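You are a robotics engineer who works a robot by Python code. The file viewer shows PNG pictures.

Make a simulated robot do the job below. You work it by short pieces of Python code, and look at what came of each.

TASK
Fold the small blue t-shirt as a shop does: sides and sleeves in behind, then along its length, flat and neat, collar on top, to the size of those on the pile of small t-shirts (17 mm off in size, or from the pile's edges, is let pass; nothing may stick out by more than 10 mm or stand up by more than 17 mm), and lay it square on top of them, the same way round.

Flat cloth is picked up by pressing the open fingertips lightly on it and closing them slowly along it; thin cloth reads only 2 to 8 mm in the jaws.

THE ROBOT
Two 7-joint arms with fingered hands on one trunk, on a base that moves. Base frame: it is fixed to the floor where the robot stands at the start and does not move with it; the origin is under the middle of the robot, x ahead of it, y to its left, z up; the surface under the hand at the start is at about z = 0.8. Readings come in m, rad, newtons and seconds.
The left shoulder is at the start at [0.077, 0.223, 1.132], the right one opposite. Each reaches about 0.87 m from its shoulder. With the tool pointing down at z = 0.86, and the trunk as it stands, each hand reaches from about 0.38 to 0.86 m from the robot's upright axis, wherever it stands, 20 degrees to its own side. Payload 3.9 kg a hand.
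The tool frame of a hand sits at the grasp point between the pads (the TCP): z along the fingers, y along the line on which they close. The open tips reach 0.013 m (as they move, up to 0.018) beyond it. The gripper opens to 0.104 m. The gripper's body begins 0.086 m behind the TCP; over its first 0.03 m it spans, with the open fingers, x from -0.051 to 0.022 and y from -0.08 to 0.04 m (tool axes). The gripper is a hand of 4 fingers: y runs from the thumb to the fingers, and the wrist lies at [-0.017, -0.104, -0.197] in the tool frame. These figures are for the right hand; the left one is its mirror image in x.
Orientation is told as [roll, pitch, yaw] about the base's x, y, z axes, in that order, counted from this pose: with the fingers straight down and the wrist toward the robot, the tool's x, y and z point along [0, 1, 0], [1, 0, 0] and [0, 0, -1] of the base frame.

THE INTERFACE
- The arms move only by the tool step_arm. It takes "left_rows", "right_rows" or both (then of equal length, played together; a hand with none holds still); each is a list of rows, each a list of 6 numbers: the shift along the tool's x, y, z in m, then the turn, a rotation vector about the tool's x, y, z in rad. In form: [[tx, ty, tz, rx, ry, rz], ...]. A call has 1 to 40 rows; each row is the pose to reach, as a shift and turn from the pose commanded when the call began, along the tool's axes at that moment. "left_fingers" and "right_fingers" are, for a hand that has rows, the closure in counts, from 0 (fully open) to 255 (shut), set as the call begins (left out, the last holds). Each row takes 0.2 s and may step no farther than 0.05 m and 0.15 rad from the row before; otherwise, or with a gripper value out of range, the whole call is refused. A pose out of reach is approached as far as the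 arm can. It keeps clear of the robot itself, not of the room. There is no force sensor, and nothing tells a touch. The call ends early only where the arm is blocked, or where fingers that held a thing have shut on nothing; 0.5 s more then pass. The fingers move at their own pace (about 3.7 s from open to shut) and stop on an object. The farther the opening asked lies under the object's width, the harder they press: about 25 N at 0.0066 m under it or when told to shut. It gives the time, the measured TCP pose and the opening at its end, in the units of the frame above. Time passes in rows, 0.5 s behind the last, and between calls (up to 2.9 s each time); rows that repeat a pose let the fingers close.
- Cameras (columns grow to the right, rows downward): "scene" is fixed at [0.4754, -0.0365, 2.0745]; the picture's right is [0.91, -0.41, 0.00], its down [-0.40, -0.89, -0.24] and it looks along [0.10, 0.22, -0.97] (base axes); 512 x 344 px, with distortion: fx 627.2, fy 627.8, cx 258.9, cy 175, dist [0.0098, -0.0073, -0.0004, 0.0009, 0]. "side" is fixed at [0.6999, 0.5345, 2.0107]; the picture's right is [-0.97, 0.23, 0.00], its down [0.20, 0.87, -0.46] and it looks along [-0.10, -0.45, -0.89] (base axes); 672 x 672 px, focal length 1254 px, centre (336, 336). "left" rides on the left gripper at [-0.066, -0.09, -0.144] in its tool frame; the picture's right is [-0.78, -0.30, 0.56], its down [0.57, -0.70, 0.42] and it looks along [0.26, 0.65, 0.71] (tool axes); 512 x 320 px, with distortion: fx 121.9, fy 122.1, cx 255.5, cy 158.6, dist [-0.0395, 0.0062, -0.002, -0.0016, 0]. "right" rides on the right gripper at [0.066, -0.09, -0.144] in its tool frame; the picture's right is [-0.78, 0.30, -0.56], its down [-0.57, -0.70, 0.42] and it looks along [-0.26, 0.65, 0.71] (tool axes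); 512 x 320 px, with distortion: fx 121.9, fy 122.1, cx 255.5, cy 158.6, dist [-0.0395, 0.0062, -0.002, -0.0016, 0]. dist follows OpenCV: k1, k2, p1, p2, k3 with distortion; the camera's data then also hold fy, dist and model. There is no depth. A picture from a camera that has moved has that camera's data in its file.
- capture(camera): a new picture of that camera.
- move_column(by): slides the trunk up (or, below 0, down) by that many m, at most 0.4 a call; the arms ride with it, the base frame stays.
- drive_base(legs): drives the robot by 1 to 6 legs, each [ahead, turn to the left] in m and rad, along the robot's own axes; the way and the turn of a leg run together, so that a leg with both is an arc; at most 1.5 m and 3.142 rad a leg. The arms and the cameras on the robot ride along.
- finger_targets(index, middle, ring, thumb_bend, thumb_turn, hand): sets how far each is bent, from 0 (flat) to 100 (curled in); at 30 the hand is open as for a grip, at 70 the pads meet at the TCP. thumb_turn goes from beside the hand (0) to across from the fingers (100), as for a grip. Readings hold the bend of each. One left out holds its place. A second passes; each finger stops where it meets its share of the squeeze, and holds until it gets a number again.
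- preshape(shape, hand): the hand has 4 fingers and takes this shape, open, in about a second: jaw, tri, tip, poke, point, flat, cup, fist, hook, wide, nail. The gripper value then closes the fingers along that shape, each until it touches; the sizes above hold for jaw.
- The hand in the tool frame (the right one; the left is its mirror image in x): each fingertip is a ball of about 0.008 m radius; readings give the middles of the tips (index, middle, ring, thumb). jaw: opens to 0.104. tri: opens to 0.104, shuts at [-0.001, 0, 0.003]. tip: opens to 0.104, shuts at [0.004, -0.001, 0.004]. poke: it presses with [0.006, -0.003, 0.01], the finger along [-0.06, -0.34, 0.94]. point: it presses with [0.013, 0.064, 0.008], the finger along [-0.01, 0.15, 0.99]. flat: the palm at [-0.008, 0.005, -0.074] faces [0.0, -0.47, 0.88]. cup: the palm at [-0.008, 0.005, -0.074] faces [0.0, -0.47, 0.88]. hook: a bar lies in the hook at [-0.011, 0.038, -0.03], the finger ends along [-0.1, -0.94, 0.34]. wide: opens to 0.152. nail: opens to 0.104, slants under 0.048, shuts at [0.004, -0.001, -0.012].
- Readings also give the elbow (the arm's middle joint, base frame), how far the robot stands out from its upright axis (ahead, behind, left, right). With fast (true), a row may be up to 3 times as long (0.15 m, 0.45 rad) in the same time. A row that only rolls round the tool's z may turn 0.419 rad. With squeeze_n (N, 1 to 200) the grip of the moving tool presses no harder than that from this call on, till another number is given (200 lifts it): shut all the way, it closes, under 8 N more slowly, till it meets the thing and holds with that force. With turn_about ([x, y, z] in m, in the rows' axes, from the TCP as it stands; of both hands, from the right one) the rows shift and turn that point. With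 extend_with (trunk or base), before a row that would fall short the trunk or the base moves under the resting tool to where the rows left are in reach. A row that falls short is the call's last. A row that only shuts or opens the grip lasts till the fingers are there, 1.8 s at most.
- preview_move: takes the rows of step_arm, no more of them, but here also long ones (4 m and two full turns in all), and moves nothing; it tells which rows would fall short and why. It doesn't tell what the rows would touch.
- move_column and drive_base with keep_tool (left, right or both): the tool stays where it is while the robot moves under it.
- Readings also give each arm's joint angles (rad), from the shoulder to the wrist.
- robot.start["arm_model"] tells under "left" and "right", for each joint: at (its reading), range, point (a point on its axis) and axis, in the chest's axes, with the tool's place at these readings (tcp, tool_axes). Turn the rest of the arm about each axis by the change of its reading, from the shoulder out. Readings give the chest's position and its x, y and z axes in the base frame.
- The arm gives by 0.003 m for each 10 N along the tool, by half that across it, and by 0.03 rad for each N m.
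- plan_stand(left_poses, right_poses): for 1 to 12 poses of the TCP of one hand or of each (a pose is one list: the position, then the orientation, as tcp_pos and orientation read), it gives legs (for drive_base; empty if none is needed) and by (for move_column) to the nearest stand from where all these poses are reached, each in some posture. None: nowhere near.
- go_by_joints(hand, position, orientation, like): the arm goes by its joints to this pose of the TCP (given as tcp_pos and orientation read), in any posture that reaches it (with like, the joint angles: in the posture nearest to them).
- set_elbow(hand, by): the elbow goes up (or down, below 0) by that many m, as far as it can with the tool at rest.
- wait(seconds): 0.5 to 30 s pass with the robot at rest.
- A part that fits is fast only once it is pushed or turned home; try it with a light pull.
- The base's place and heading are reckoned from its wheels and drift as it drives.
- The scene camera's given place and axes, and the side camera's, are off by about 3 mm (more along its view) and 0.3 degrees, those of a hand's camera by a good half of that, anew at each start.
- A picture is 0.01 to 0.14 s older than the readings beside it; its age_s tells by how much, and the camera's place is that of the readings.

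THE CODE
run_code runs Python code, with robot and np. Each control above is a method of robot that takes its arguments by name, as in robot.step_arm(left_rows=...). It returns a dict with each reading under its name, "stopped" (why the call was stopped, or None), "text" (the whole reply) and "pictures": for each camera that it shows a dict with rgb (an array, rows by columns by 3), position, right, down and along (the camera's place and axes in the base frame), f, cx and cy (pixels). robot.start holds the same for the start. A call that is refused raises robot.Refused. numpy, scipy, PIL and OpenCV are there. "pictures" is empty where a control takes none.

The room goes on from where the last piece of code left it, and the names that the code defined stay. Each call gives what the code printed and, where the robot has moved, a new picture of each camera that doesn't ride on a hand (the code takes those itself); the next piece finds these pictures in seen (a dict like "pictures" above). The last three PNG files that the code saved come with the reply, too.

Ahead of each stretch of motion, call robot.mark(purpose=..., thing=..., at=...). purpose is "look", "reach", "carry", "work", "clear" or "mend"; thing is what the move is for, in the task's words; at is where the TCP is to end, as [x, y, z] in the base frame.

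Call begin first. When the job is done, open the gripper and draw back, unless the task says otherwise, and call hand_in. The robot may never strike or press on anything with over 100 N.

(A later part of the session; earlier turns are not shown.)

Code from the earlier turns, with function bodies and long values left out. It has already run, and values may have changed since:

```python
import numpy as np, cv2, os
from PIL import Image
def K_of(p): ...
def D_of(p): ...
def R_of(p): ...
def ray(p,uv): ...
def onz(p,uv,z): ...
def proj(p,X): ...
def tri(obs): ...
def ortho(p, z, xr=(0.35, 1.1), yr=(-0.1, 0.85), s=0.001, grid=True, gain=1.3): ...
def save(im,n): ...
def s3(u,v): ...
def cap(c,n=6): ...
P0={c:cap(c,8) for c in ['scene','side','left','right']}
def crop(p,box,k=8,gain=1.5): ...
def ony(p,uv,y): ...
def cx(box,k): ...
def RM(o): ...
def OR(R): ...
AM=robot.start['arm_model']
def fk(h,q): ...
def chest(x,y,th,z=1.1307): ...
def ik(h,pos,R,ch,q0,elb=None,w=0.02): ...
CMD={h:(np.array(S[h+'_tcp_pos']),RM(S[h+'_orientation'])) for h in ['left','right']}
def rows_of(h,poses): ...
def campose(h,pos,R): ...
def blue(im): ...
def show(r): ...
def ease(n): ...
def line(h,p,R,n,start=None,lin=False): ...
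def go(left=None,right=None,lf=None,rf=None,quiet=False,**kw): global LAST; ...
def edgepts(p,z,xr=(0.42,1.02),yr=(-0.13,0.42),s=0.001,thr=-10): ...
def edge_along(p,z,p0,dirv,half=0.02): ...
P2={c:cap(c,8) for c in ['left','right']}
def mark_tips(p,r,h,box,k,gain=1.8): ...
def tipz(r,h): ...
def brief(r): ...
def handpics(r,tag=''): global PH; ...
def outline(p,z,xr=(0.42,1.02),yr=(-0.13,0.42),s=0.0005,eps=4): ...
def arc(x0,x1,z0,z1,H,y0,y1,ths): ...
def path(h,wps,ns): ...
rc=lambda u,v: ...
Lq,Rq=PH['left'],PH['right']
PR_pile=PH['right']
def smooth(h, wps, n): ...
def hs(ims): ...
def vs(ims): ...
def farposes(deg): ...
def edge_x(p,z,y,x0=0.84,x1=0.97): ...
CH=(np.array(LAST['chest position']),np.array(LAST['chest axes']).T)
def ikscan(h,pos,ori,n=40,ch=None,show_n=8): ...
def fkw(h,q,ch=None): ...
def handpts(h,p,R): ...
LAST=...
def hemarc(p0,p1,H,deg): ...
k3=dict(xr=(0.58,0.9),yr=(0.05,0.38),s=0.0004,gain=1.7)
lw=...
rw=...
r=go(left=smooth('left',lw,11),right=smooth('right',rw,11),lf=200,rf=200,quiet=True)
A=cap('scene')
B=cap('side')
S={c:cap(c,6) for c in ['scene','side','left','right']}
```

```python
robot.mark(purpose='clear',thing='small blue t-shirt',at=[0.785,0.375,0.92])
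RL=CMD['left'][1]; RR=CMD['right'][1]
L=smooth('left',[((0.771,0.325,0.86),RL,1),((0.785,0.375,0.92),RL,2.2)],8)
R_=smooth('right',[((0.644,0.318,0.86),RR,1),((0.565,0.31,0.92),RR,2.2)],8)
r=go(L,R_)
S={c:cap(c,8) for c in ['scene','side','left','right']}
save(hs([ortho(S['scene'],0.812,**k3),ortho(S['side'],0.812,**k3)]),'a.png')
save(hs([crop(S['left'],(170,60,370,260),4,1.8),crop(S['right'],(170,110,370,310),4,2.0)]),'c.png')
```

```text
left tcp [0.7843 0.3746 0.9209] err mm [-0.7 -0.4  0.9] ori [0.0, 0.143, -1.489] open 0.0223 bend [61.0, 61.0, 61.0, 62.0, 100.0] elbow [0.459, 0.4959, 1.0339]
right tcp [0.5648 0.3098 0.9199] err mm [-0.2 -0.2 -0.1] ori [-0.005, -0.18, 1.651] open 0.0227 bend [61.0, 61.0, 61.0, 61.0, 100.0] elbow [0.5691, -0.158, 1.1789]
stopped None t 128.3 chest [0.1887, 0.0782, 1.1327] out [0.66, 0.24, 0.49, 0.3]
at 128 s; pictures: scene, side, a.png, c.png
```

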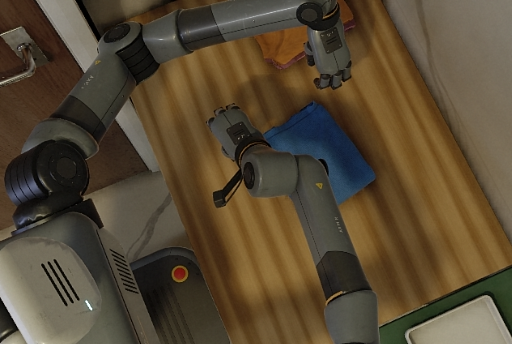

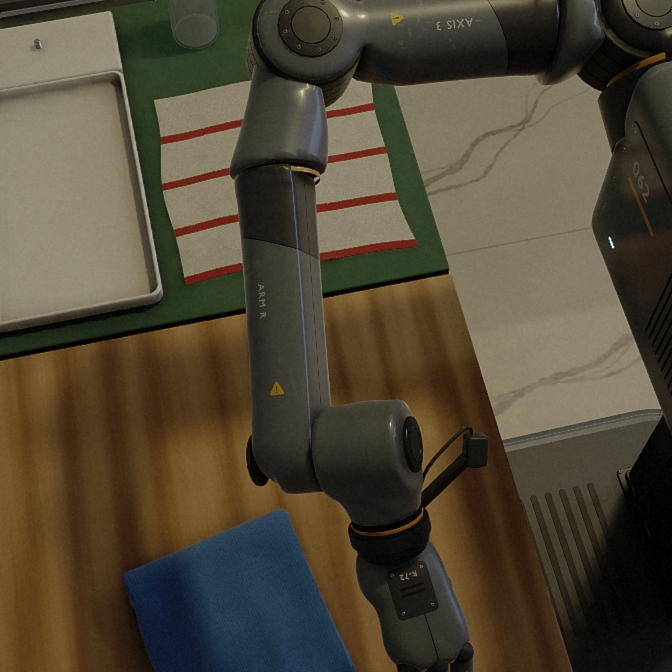

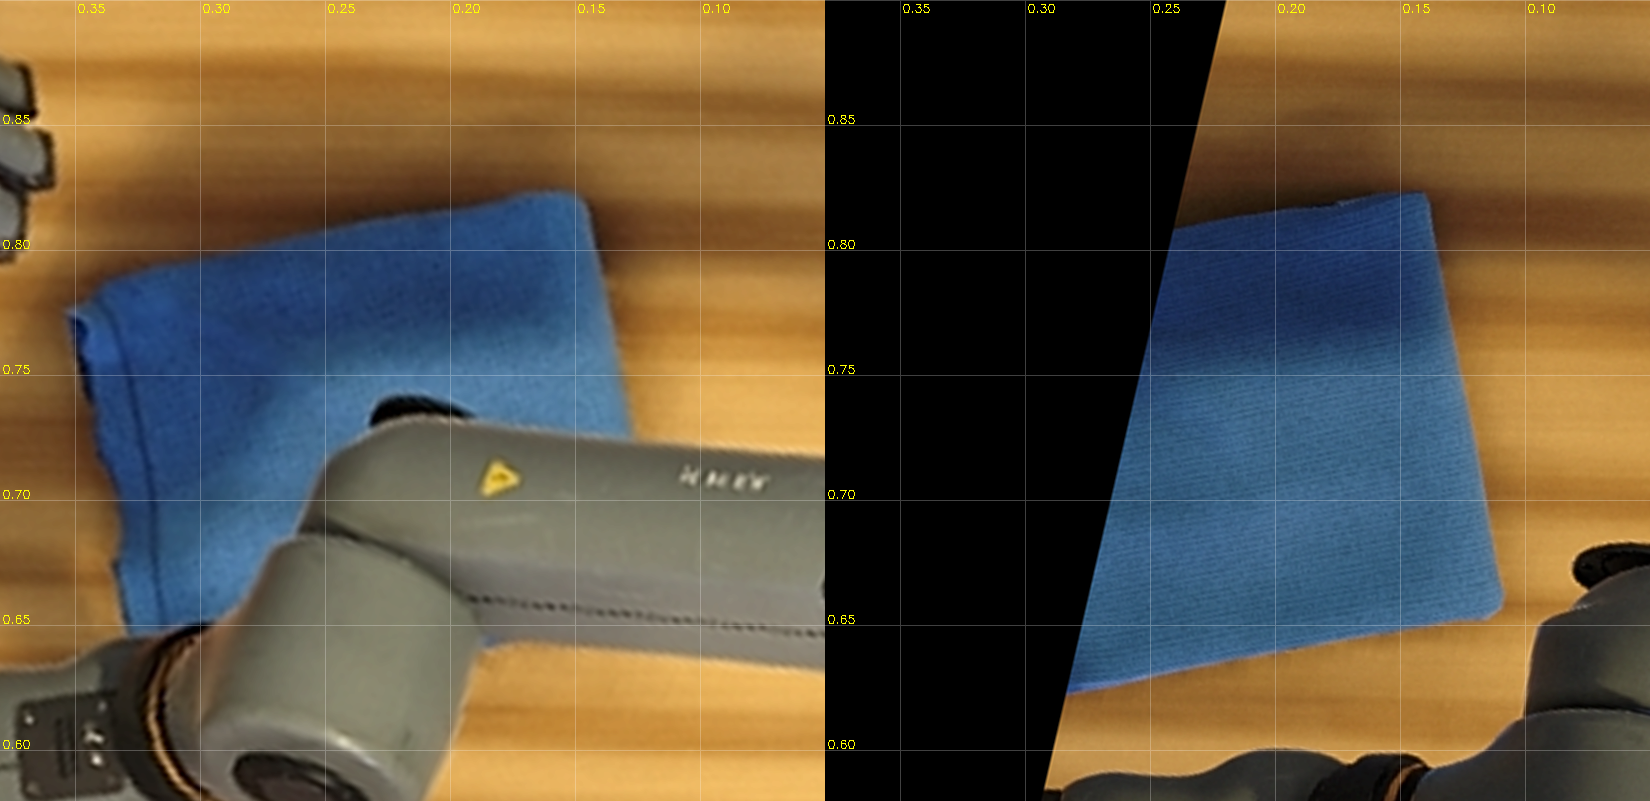

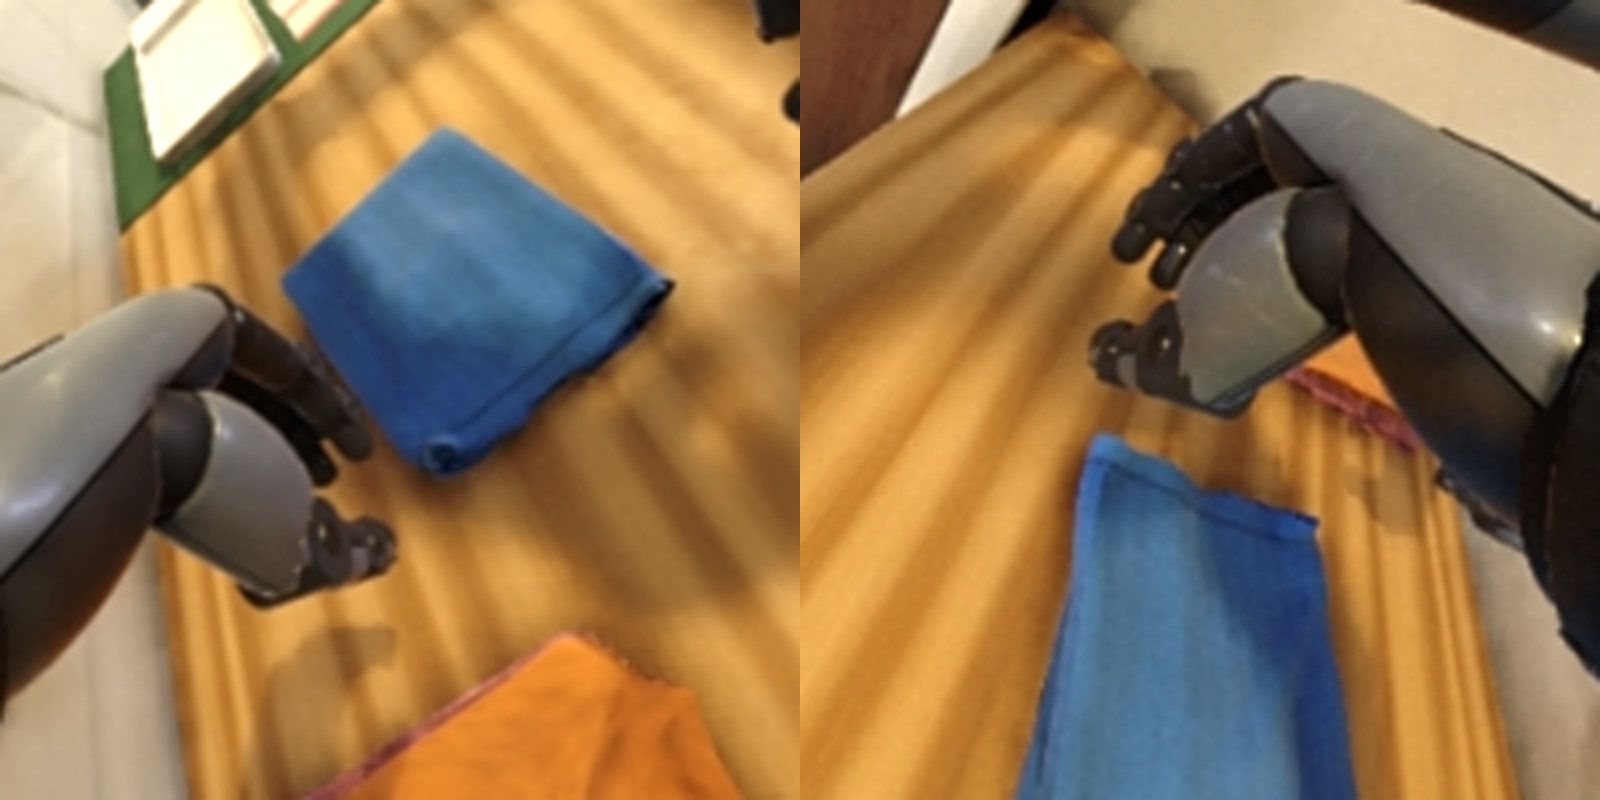

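```python
S={c:cap(c,16) for c in ['scene','side','left','right']}
save(hs([ortho(S['left'],0.808,**{**k3,'gain':2.0}),ortho(S['right'],0.808,**{**k3,'gain':2.2})]),'a.png')
save(hs([crop(S['left'],(260,115,350,190),10,2.2),crop(S['right'],(232,205,312,280),10,2.4)]),'b.png')
save(crop(S['scene'],(255,90,385,215),8,2.0),'c.png')
```

```text
at 128 s; pictures: a.png, b.png, c.png
```

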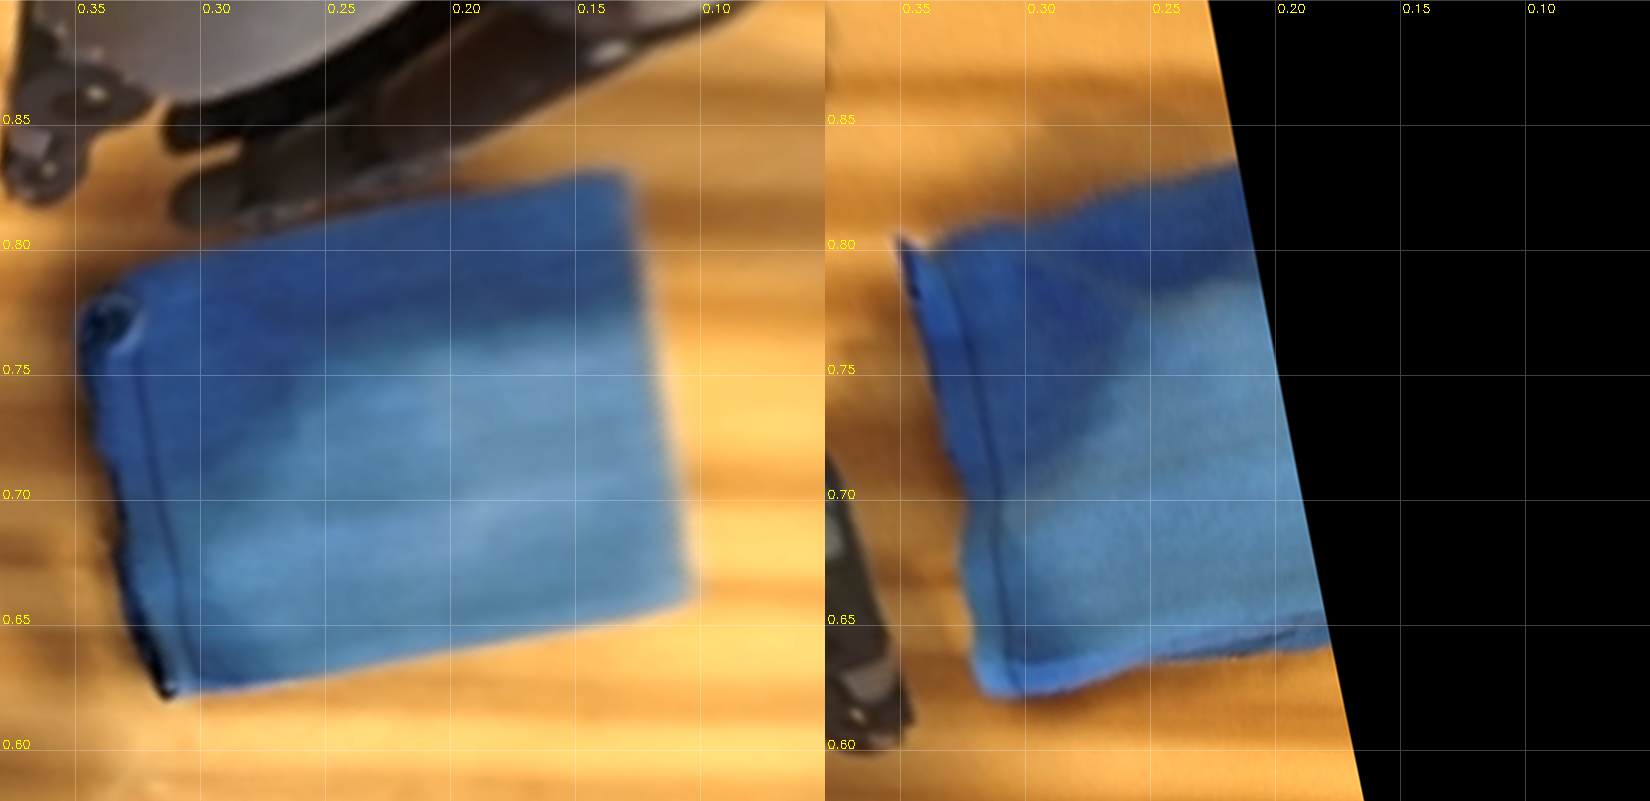

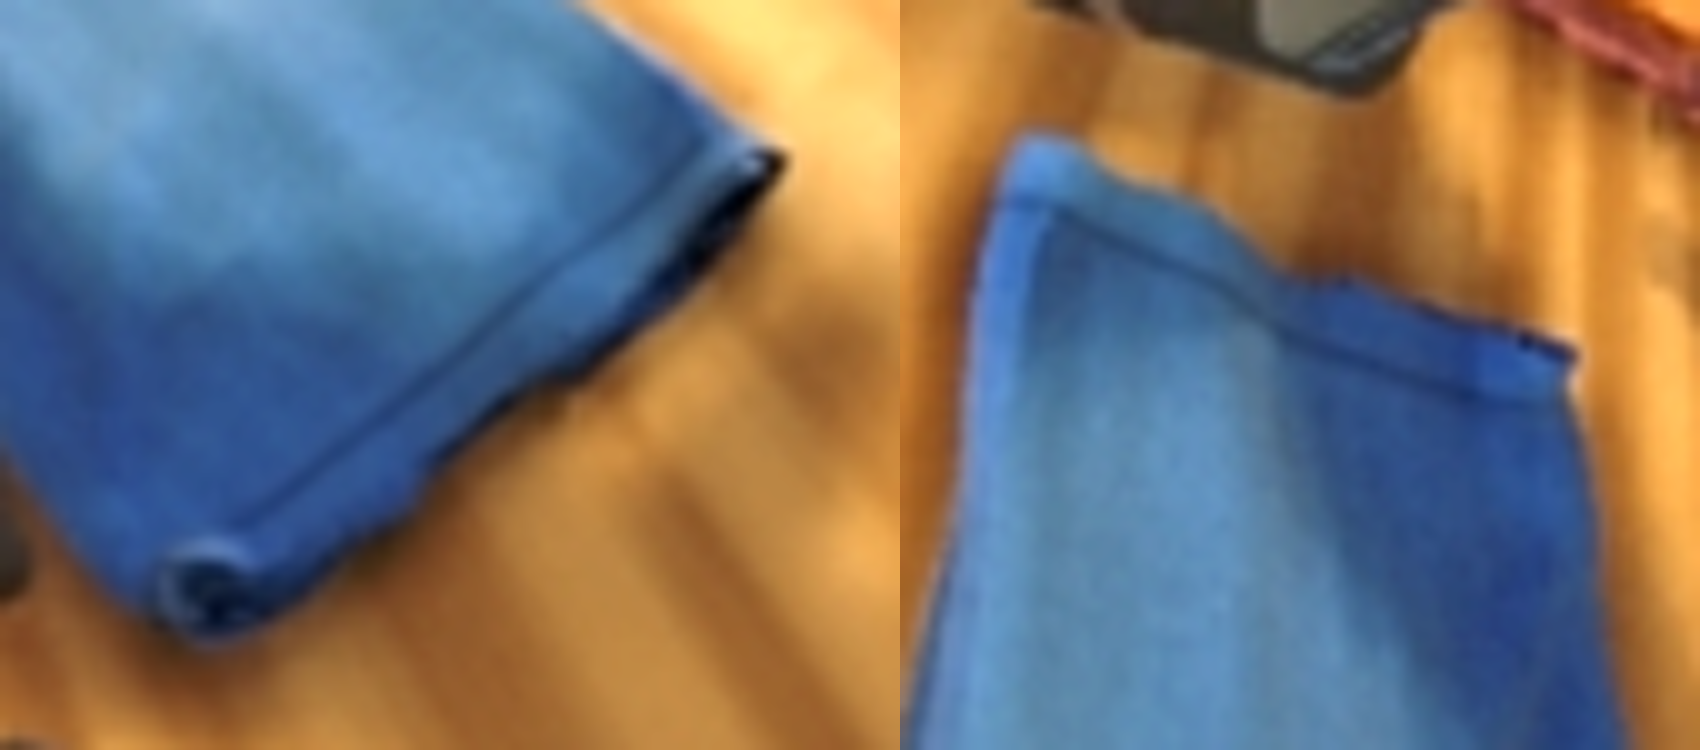

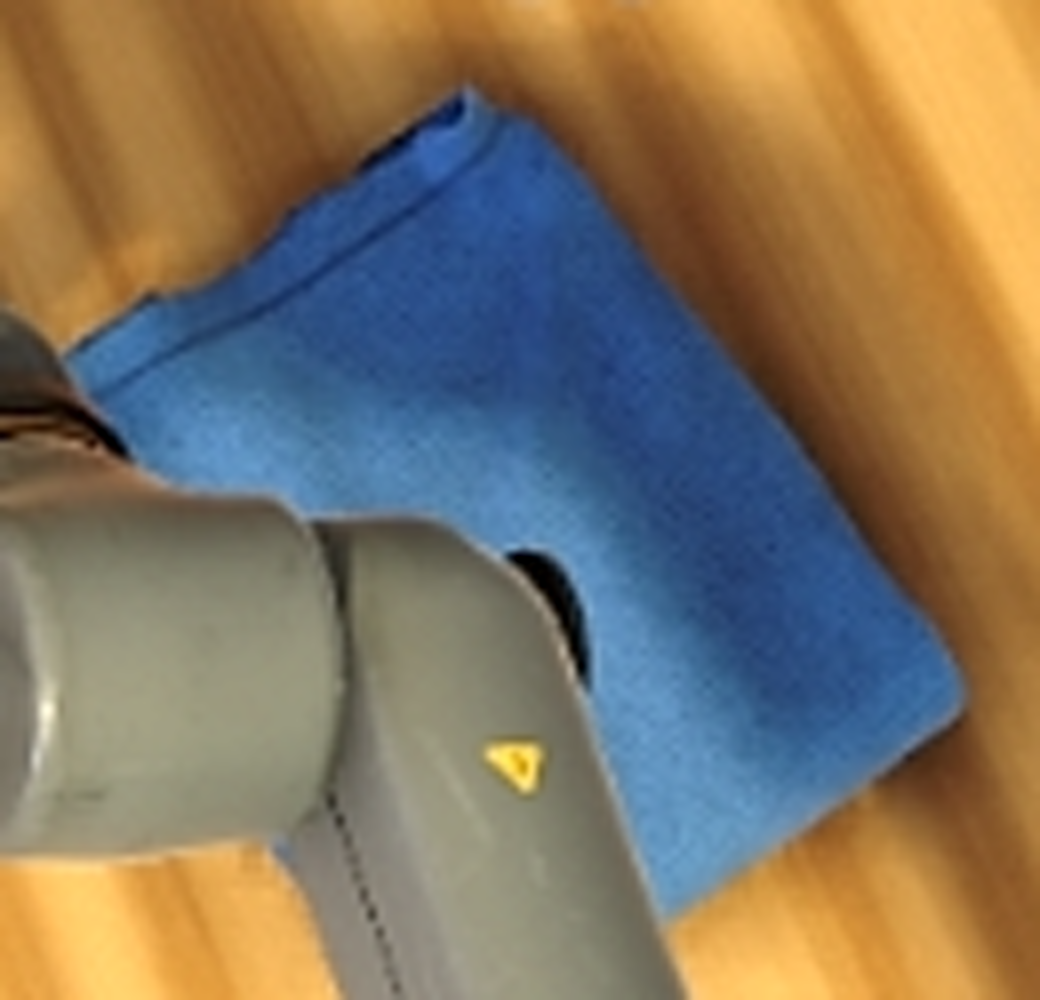

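```python
def px(box0,k,u,v): return (box0[0]+(u+0.5)/k-0.5, box0[1]+(v+0.5)/k-0.5)
print('far hem tip', tri([(S['scene'],px((255,90),8,470,88)),(S['right'],px((232,205),10,1575-900,352))]))
print('far hem tip L+R', tri([(S['left'],px((260,115),10,175,555)),(S['right'],px((232,205),10,1575-900,352))]))
print('near hem tip', tri([(S['left'],px((260,115),10,770,150)),(S['right'],px((232,205),10,1020-900,140))]))
print('near stitch end', tri([(S['left'],px((260,115),10,718,128)),(S['right'],px((232,205),10,1000-900,200))]))
print('far fold', tri([(S['scene'],px((255,90),8,962,695)),(S['side'],(125,573))]), tri([(S['side'],(125,573)),(S['left'],px((170,60),4,281,283))]))
print('near fold', tri([(S['side'],(285,510)),(S['left'],px((170,60),4,443,126))]))
# stitch line notch (neck dip) 
print('notch', tri([(S['scene'],px((255,90),8,215,290)),(S['right'],px((232,205),10,1290-900,282))]))
for z in (0.80,0.81,0.82):
    print(z,'scene far hem',onz(S['scene'],px((255,90),8,470,88),z),'mid hem',onz(S['scene'],px((255,90),8,290,212),z),'near',onz(S['scene'],px((255,90),8,150,297),z))
save(crop(S['side'],(110,490,370,672),5,2.0),'a.png')
```

```text
far hem tip (array([0.7732, 0.3406, 0.8318]), [0.006, 0.006])
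far hem tip L+R (array([0.7696, 0.3335, 0.8336]), [0.0015, 0.0015])
near hem tip (array([0.6218, 0.313 , 0.8112]), [0.0008, 0.0008])
near stitch end (array([0.6244, 0.3012, 0.8076]), [0.0017, 0.0017])
far fold (array([0.8178, 0.1467, 0.8305]), [0.0014, 0.0014]) (array([0.8242, 0.1431, 0.8164]), [0.004, 0.004])
near fold (array([0.6577, 0.112 , 0.8136]), [0.0029, 0.0029])
notch (array([0.6912, 0.3215, 0.8194]), [0.0055, 0.0055])
0.8 scene far hem [0.7791 0.3564 0.8   ] mid hem [0.7201 0.3442 0.8   ] near [0.676  0.3377 0.8   ]
0.81 scene far hem [0.7767 0.3533 0.81  ] mid hem [0.7182 0.3412 0.81  ] near [0.6744 0.3347 0.81  ]
0.82 scene far hem [0.7743 0.3502 0.82  ] mid hem [0.7162 0.3382 0.82  ] near [0.6728 0.3318 0.82  ]
at 128 s; pictures: a.png
```

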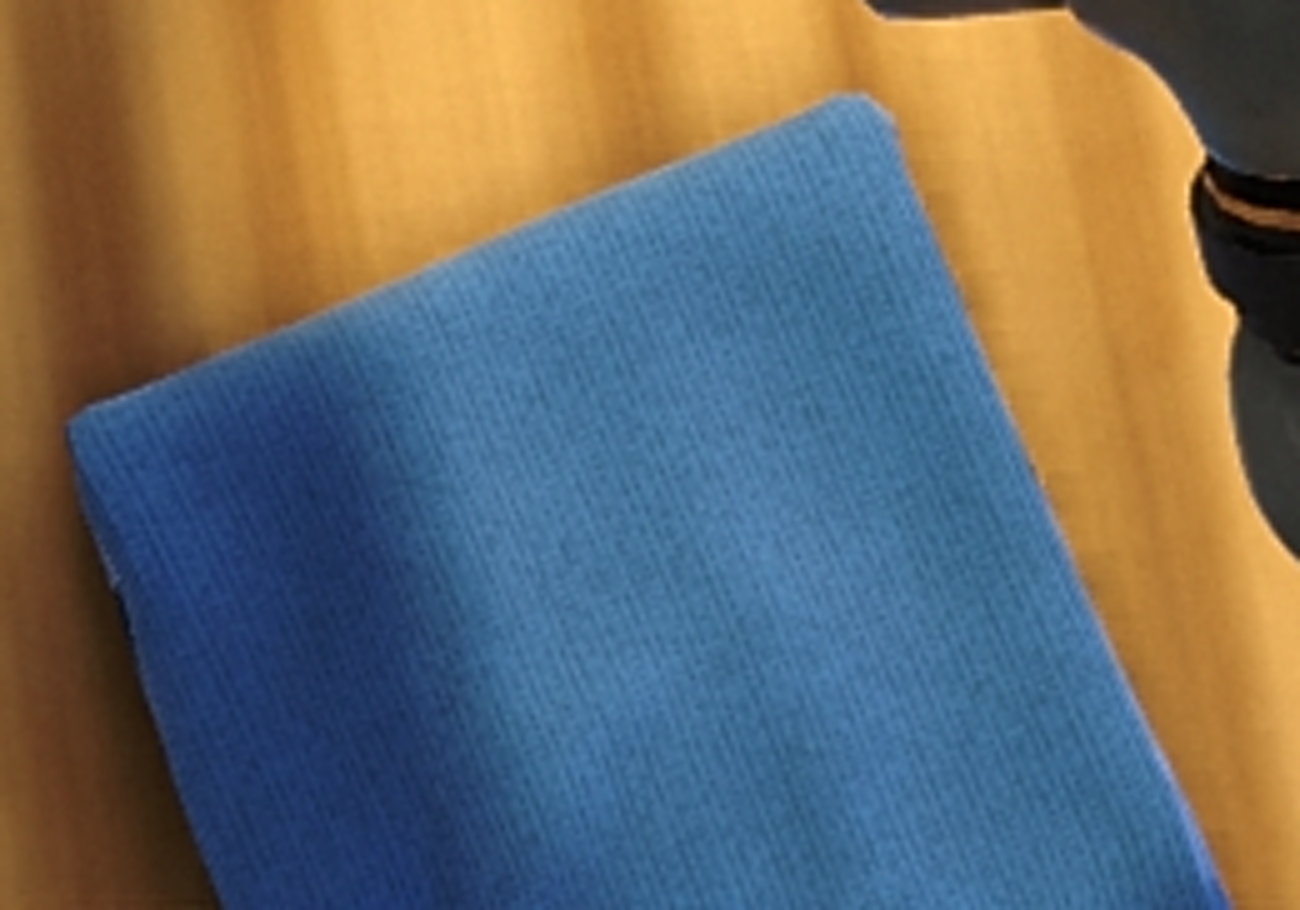

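```python
r=LAST
print(r['text'])
print(np.round(np.array(AM['left']['range']),2))
print(CH)
print('L',r['left_joints'] if 'left_joints' in r else [k for k in r.keys()])
for yaw in (1.75,1.4,1.05,0.7):
    ikscan('left',(0.735,0.14,0.812),(0,-0.08,yaw),n=40,show_n=4)
```

```text
time: 128.3
left_tcp_pos: [0.7843, 0.3746, 0.9209]
left_orientation: [0.0, 0.143, -1.489]
left_opening: 0.0223
left_shape: jaw
left_bend: [61.0, 61.0, 61.0, 62.0, 100.0]
left_fingertips: [[-0.0082, 0.019, 0.0036], [0.0109, 0.0188, 0.0038], [0.0307, 0.0197, 0.0002], [-0.0002, -0.0196, 0.003]]
left_joint angles: [0.756, 0.902, -0.314, 1.494, 1.527, -1.723, -0.984]
left_elbow: [0.459, 0.4959, 1.0339]
right_tcp_pos: [0.5648, 0.3098, 0.9199]
right_orientation: [-0.005, -0.18, 1.651]
right_opening: 0.0227
right_shape: jaw
right_bend: [61.0, 61.0, 61.0, 61.0, 100.0]
right_fingertips: [[0.0079, 0.0187, 0.0044], [-0.0103, 0.0191, 0.0039], [-0.0311, 0.0196, -0.0004], [-0.0008, -0.0205, 0.0028]]
right_joint angles: [1.637, 0.497, -1.609, 1.623, -1.084, 0.461, 2.637]
right_elbow: [0.5691, -0.158, 1.1789]
left joints allow a turn about the tool's z of: [2.094, -1.745]
right joints allow a turn about the tool's z of: [0.175, -1.92]
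trunk travel left (down, up): [-0.585, 0.355]
robot x, y, heading: [0.1853, 0.0768, 0.004]
stands out: [0.66, 0.24, 0.49, 0.3]
chest position: [0.1887, 0.0782, 1.1327]
chest axes: [[1.0, 0.0037, 0.0002], [-0.0037, 1.0, -0.0002], [-0.0002, 0.0002, 1.0]]
[[-1.15  2.97]
 [-0.4   2.57]
 [-2.57  2.57]
 [ 0.03  2.51]
 [-2.86  2.86]
 [-2.01  2.01]
 [-3.    3.  ]]
(array([0.1886, 0.078 , 1.1321]), array([[ 1.    , -0.0036, -0.0001],
       [ 0.0036,  1.    ,  0.0002],
       [ 0.0001, -0.0002,  1.    ]]))
L ['stopped', 'text', 'time', 'left_tcp_pos', 'left_orientation', 'left_opening', 'left_shape', 'left_bend', 'left_fingertips', 'left_joint angles', 'left_elbow', 'right_tcp_pos', 'right_orientation', 'right_opening', 'right_shape', 'right_bend', 'right_fingertips', 'right_joint angles', 'right_elbow', "left joints allow a turn about the tool's z of", "right joints allow a turn about the tool's z of", 'trunk travel left (down, up)', 'robot x, y, heading', 'stands out', 'chest position', 'chest axes', 'pictures']
left (0.735, 0.14, 0.812) (0, -0.08, 1.75) 6
   margin 0.20 [ 1.59  0.33 -1.78  0.99 -1.59  1.81 -0.47] elbow [0.57 0.28 1.14]
   margin 0.16 [ 1.54  0.34 -1.71  0.99 -1.67  1.85 -0.48] elbow [0.57 0.28 1.13]
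   margin 0.03 [ 1.4   0.35 -1.45  1.   -1.92  1.98 -0.5 ] elbow [0.56 0.3  1.1 ]
   margin 0.03 [ 1.4   0.35 -1.45  1.   -1.92  1.98 -0.5 ] elbow [0.56 0.3  1.1 ]
left (0.735, 0.14, 0.812) (0, -0.08, 1.4) 12
   margin 0.35 [ 1.67  0.4  -1.86  1.21 -1.67  1.66 -0.63] elbow [0.57 0.29 1.17]
   margin 0.15 [ 1.48  0.47 -1.68  1.61  1.31 -1.85  2.85] elbow [0.57 0.33 1.13]
   margin 0.13 [ 1.91  0.32 -2.13  1.61  1.75 -1.44  2.87] elbow [0.56 0.25 1.23]
   margin 0.11 [ 1.4   0.44 -1.47  1.24 -2.06  1.9  -0.69] elbow [0.56 0.32 1.11]
left (0.735, 0.14, 0.812) (0, -0.08, 1.05) 23
   margin 0.50 [ 1.73  0.48 -1.9   1.43 -1.81  1.51 -0.77] elbow [0.57 0.31 1.2 ]
   margin 0.24 [ 1.98  0.37 -2.21  1.81  1.52 -1.27  2.76] elbow [0.55 0.26 1.25]
   margin 0.22 [ 1.42  0.58 -1.68  1.79  1.03 -1.79  2.61] elbow [0.56 0.36 1.12]
   margin 0.20 [ 1.37  0.55 -1.44  1.47 -2.23  1.81 -0.91] elbow [0.56 0.35 1.11]
left (0.735, 0.14, 0.812) (0, -0.08, 0.7) 22
   margin 0.64 [ 1.73  0.59 -1.89  1.62 -2.01  1.37 -0.94] elbow [0.56 0.34 1.21]
   margin 0.51 [ 1.87  0.52 -2.05  1.61 -1.88  1.25 -0.89] elbow [0.56 0.31 1.24]
   margin 0.33 [ 1.33  0.7  -1.66  1.94  0.75 -1.68  2.33] elbow [0.55 0.4  1.11]
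   margin 0.33 [ 1.96  0.51 -2.24  1.97  1.17 -1.19  2.65] elbow [0.55 0.3  1.26]
at 128 s; pictures: none, as the robot has not moved
```

```python
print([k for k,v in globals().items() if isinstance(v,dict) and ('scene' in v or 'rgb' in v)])
print(type(P0),list(P0.keys()))
save(ortho(P0['scene'],0.80,xr=(0.45,1.02),yr=(-0.15,0.45),s=0.0005,gain=1.6),'a.png')
save(hs([crop(S['left'],(255,120,355,190),12,3.0)]),'b.png')
```

```text
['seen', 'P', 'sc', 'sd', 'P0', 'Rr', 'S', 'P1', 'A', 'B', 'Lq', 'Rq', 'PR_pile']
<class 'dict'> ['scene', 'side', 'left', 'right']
at 128 s; pictures: a.png, b.png
```

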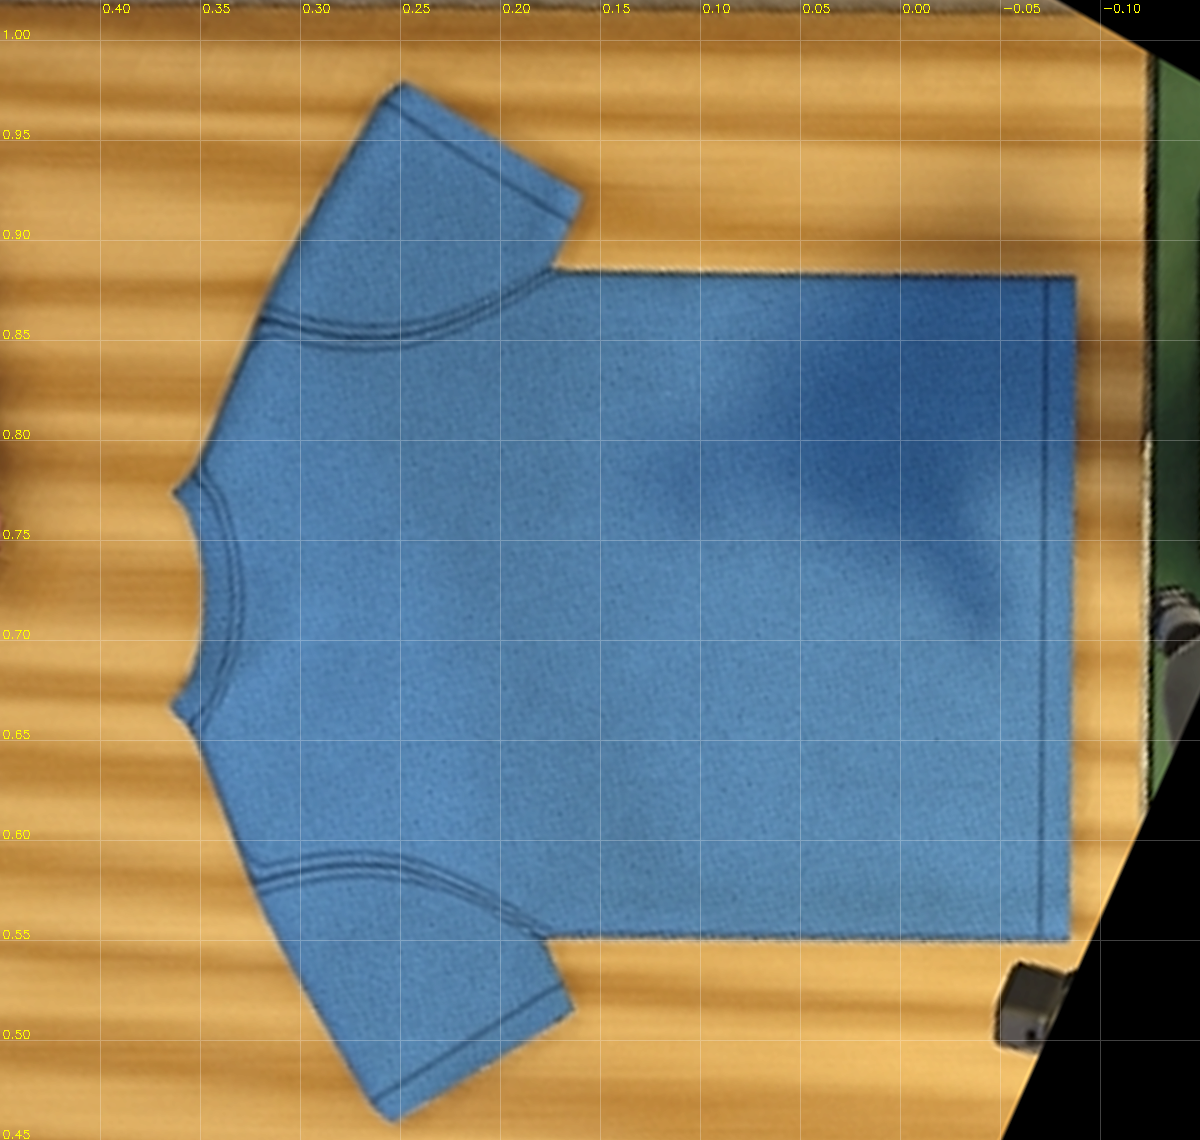

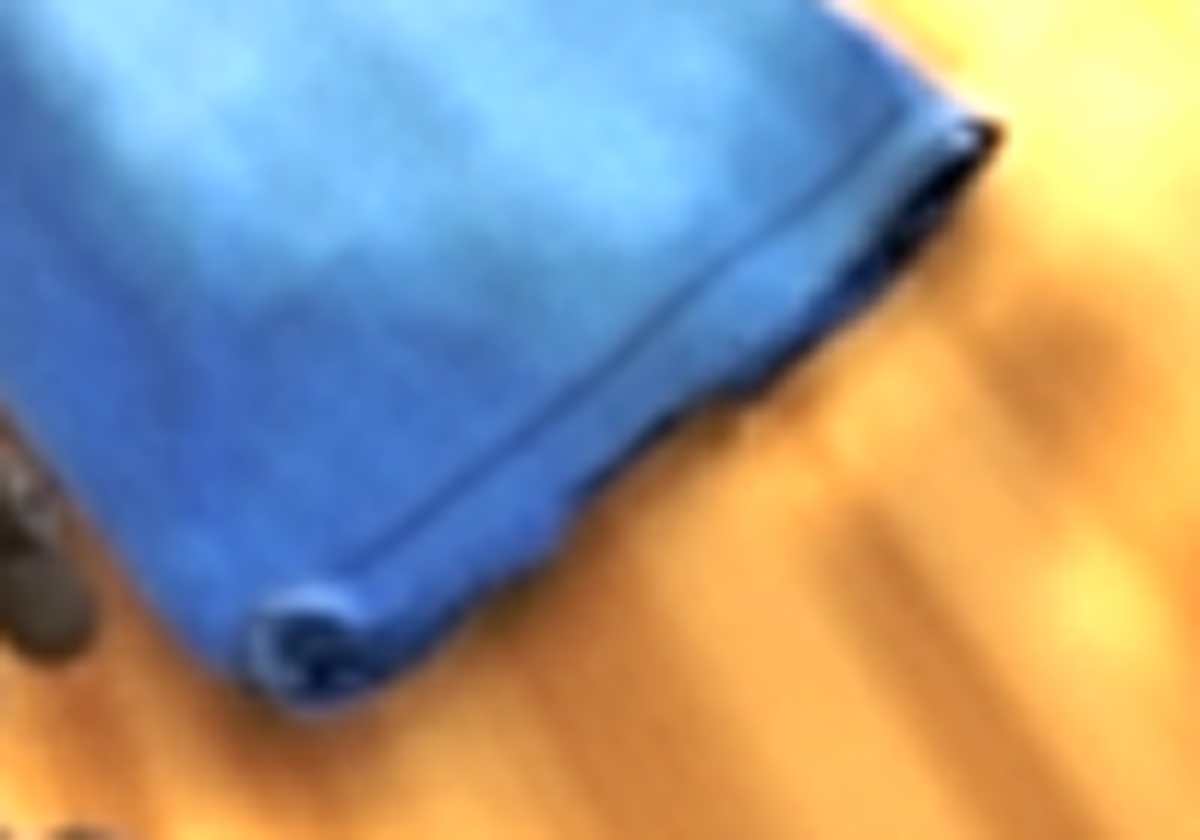

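```python
import os,glob
print(sorted([(round(os.path.getmtime(f))%100000,f) for f in glob.glob('*.png')]))
for k in ['seen','P','sc','sd','Rr','P1','A','B','Lq','Rq','PR_pile']:
    v=globals()[k]; print(k,list(v.keys())[:12], v.get('position'))
print(type(P2))
```

```text
[(71529, 'left3.png'), (71529, 'scene3.png'), (71530, 'right3.png'), (71557, 'o_right.png'), (71557, 'o_scene.png'), (71557, 'o_side.png'), (74071, 'c2.png'), (74134, 'h0.png'), (74151, 'h1.png'), (74484, 'h.png'), (74489, 'c1.png'), (74490, 'c3.png'), (74613, 'c.png'), (74799, 'a.png'), (74800, 'b.png')]
seen ['scene', 'side'] None
P ['scene', 'side', 'left', 'right'] None
sc ['position', 'right', 'down', 'along', 'f', 'cx', 'cy', 'fy', 'dist', 'model', 'age_s', 'rgb'] [ 0.4754 -0.0365  2.0745]
sd ['position', 'right', 'down', 'along', 'f', 'cx', 'cy', 'age_s', 'rgb'] [0.6999 0.5345 2.0107]
Rr ['position', 'right', 'down', 'along', 'f', 'cx', 'cy', 'fy', 'dist', 'model', 'age_s', 'rgb'] [ 0.5138 -0.0638  1.2461]
P1 ['scene', 'left', 'right'] None
A ['position', 'right', 'down', 'along', 'f', 'cx', 'cy', 'fy', 'dist', 'model', 'age_s', 'rgb'] [ 0.4754 -0.0365  2.0745]
B ['position', 'right', 'down', 'along', 'f', 'cx', 'cy', 'age_s', 'rgb'] [0.6999 0.5345 2.0107]
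Lq ['position', 'right', 'down', 'along', 'f', 'cx', 'cy', 'fy', 'dist', 'model', 'age_s', 'rgb'] [0.688  0.1691 1.0185]
Rq ['position', 'right', 'down', 'along', 'f', 'cx', 'cy', 'fy', 'dist', 'model', 'age_s', 'rgb'] [ 0.6511 -0.0012  1.0348]
PR_pile ['position', 'right', 'down', 'along', 'f', 'cx', 'cy', 'fy', 'dist', 'model', 'age_s', 'rgb'] [0.7689 0.2698 0.9539]
<class 'dict'>
at 128 s; pictures: none, as the robot has not moved
```

```python
kk=dict(xr=(0.58,0.9),yr=(-0.12,0.40),s=0.0007,gain=1.7)
print(P2.keys())
ims=[ortho(A,0.805,**kk),ortho(B,0.805,**kk),ortho(Lq,0.805,**kk),ortho(Rq,0.805,**kk)]
save(vs([hs(ims[:2]),hs(ims[2:])]),'a.png')
save(hs([ortho(PR_pile,0.82,xr=(0.66,1.0),yr=(0.40,0.70),s=0.0005,gain=2.0),ortho(P0['scene'],0.82,xr=(0.66,1.0),yr=(0.40,0.70),s=0.0005,gain=2.0)]),'b.png')
im=Image.open('c3.png'); print(im.size); im.save('c.png')
```

```text
dict_keys(['left', 'right'])
(1086, 1560)
at 128 s; pictures: a.png, b.png, c.png
```

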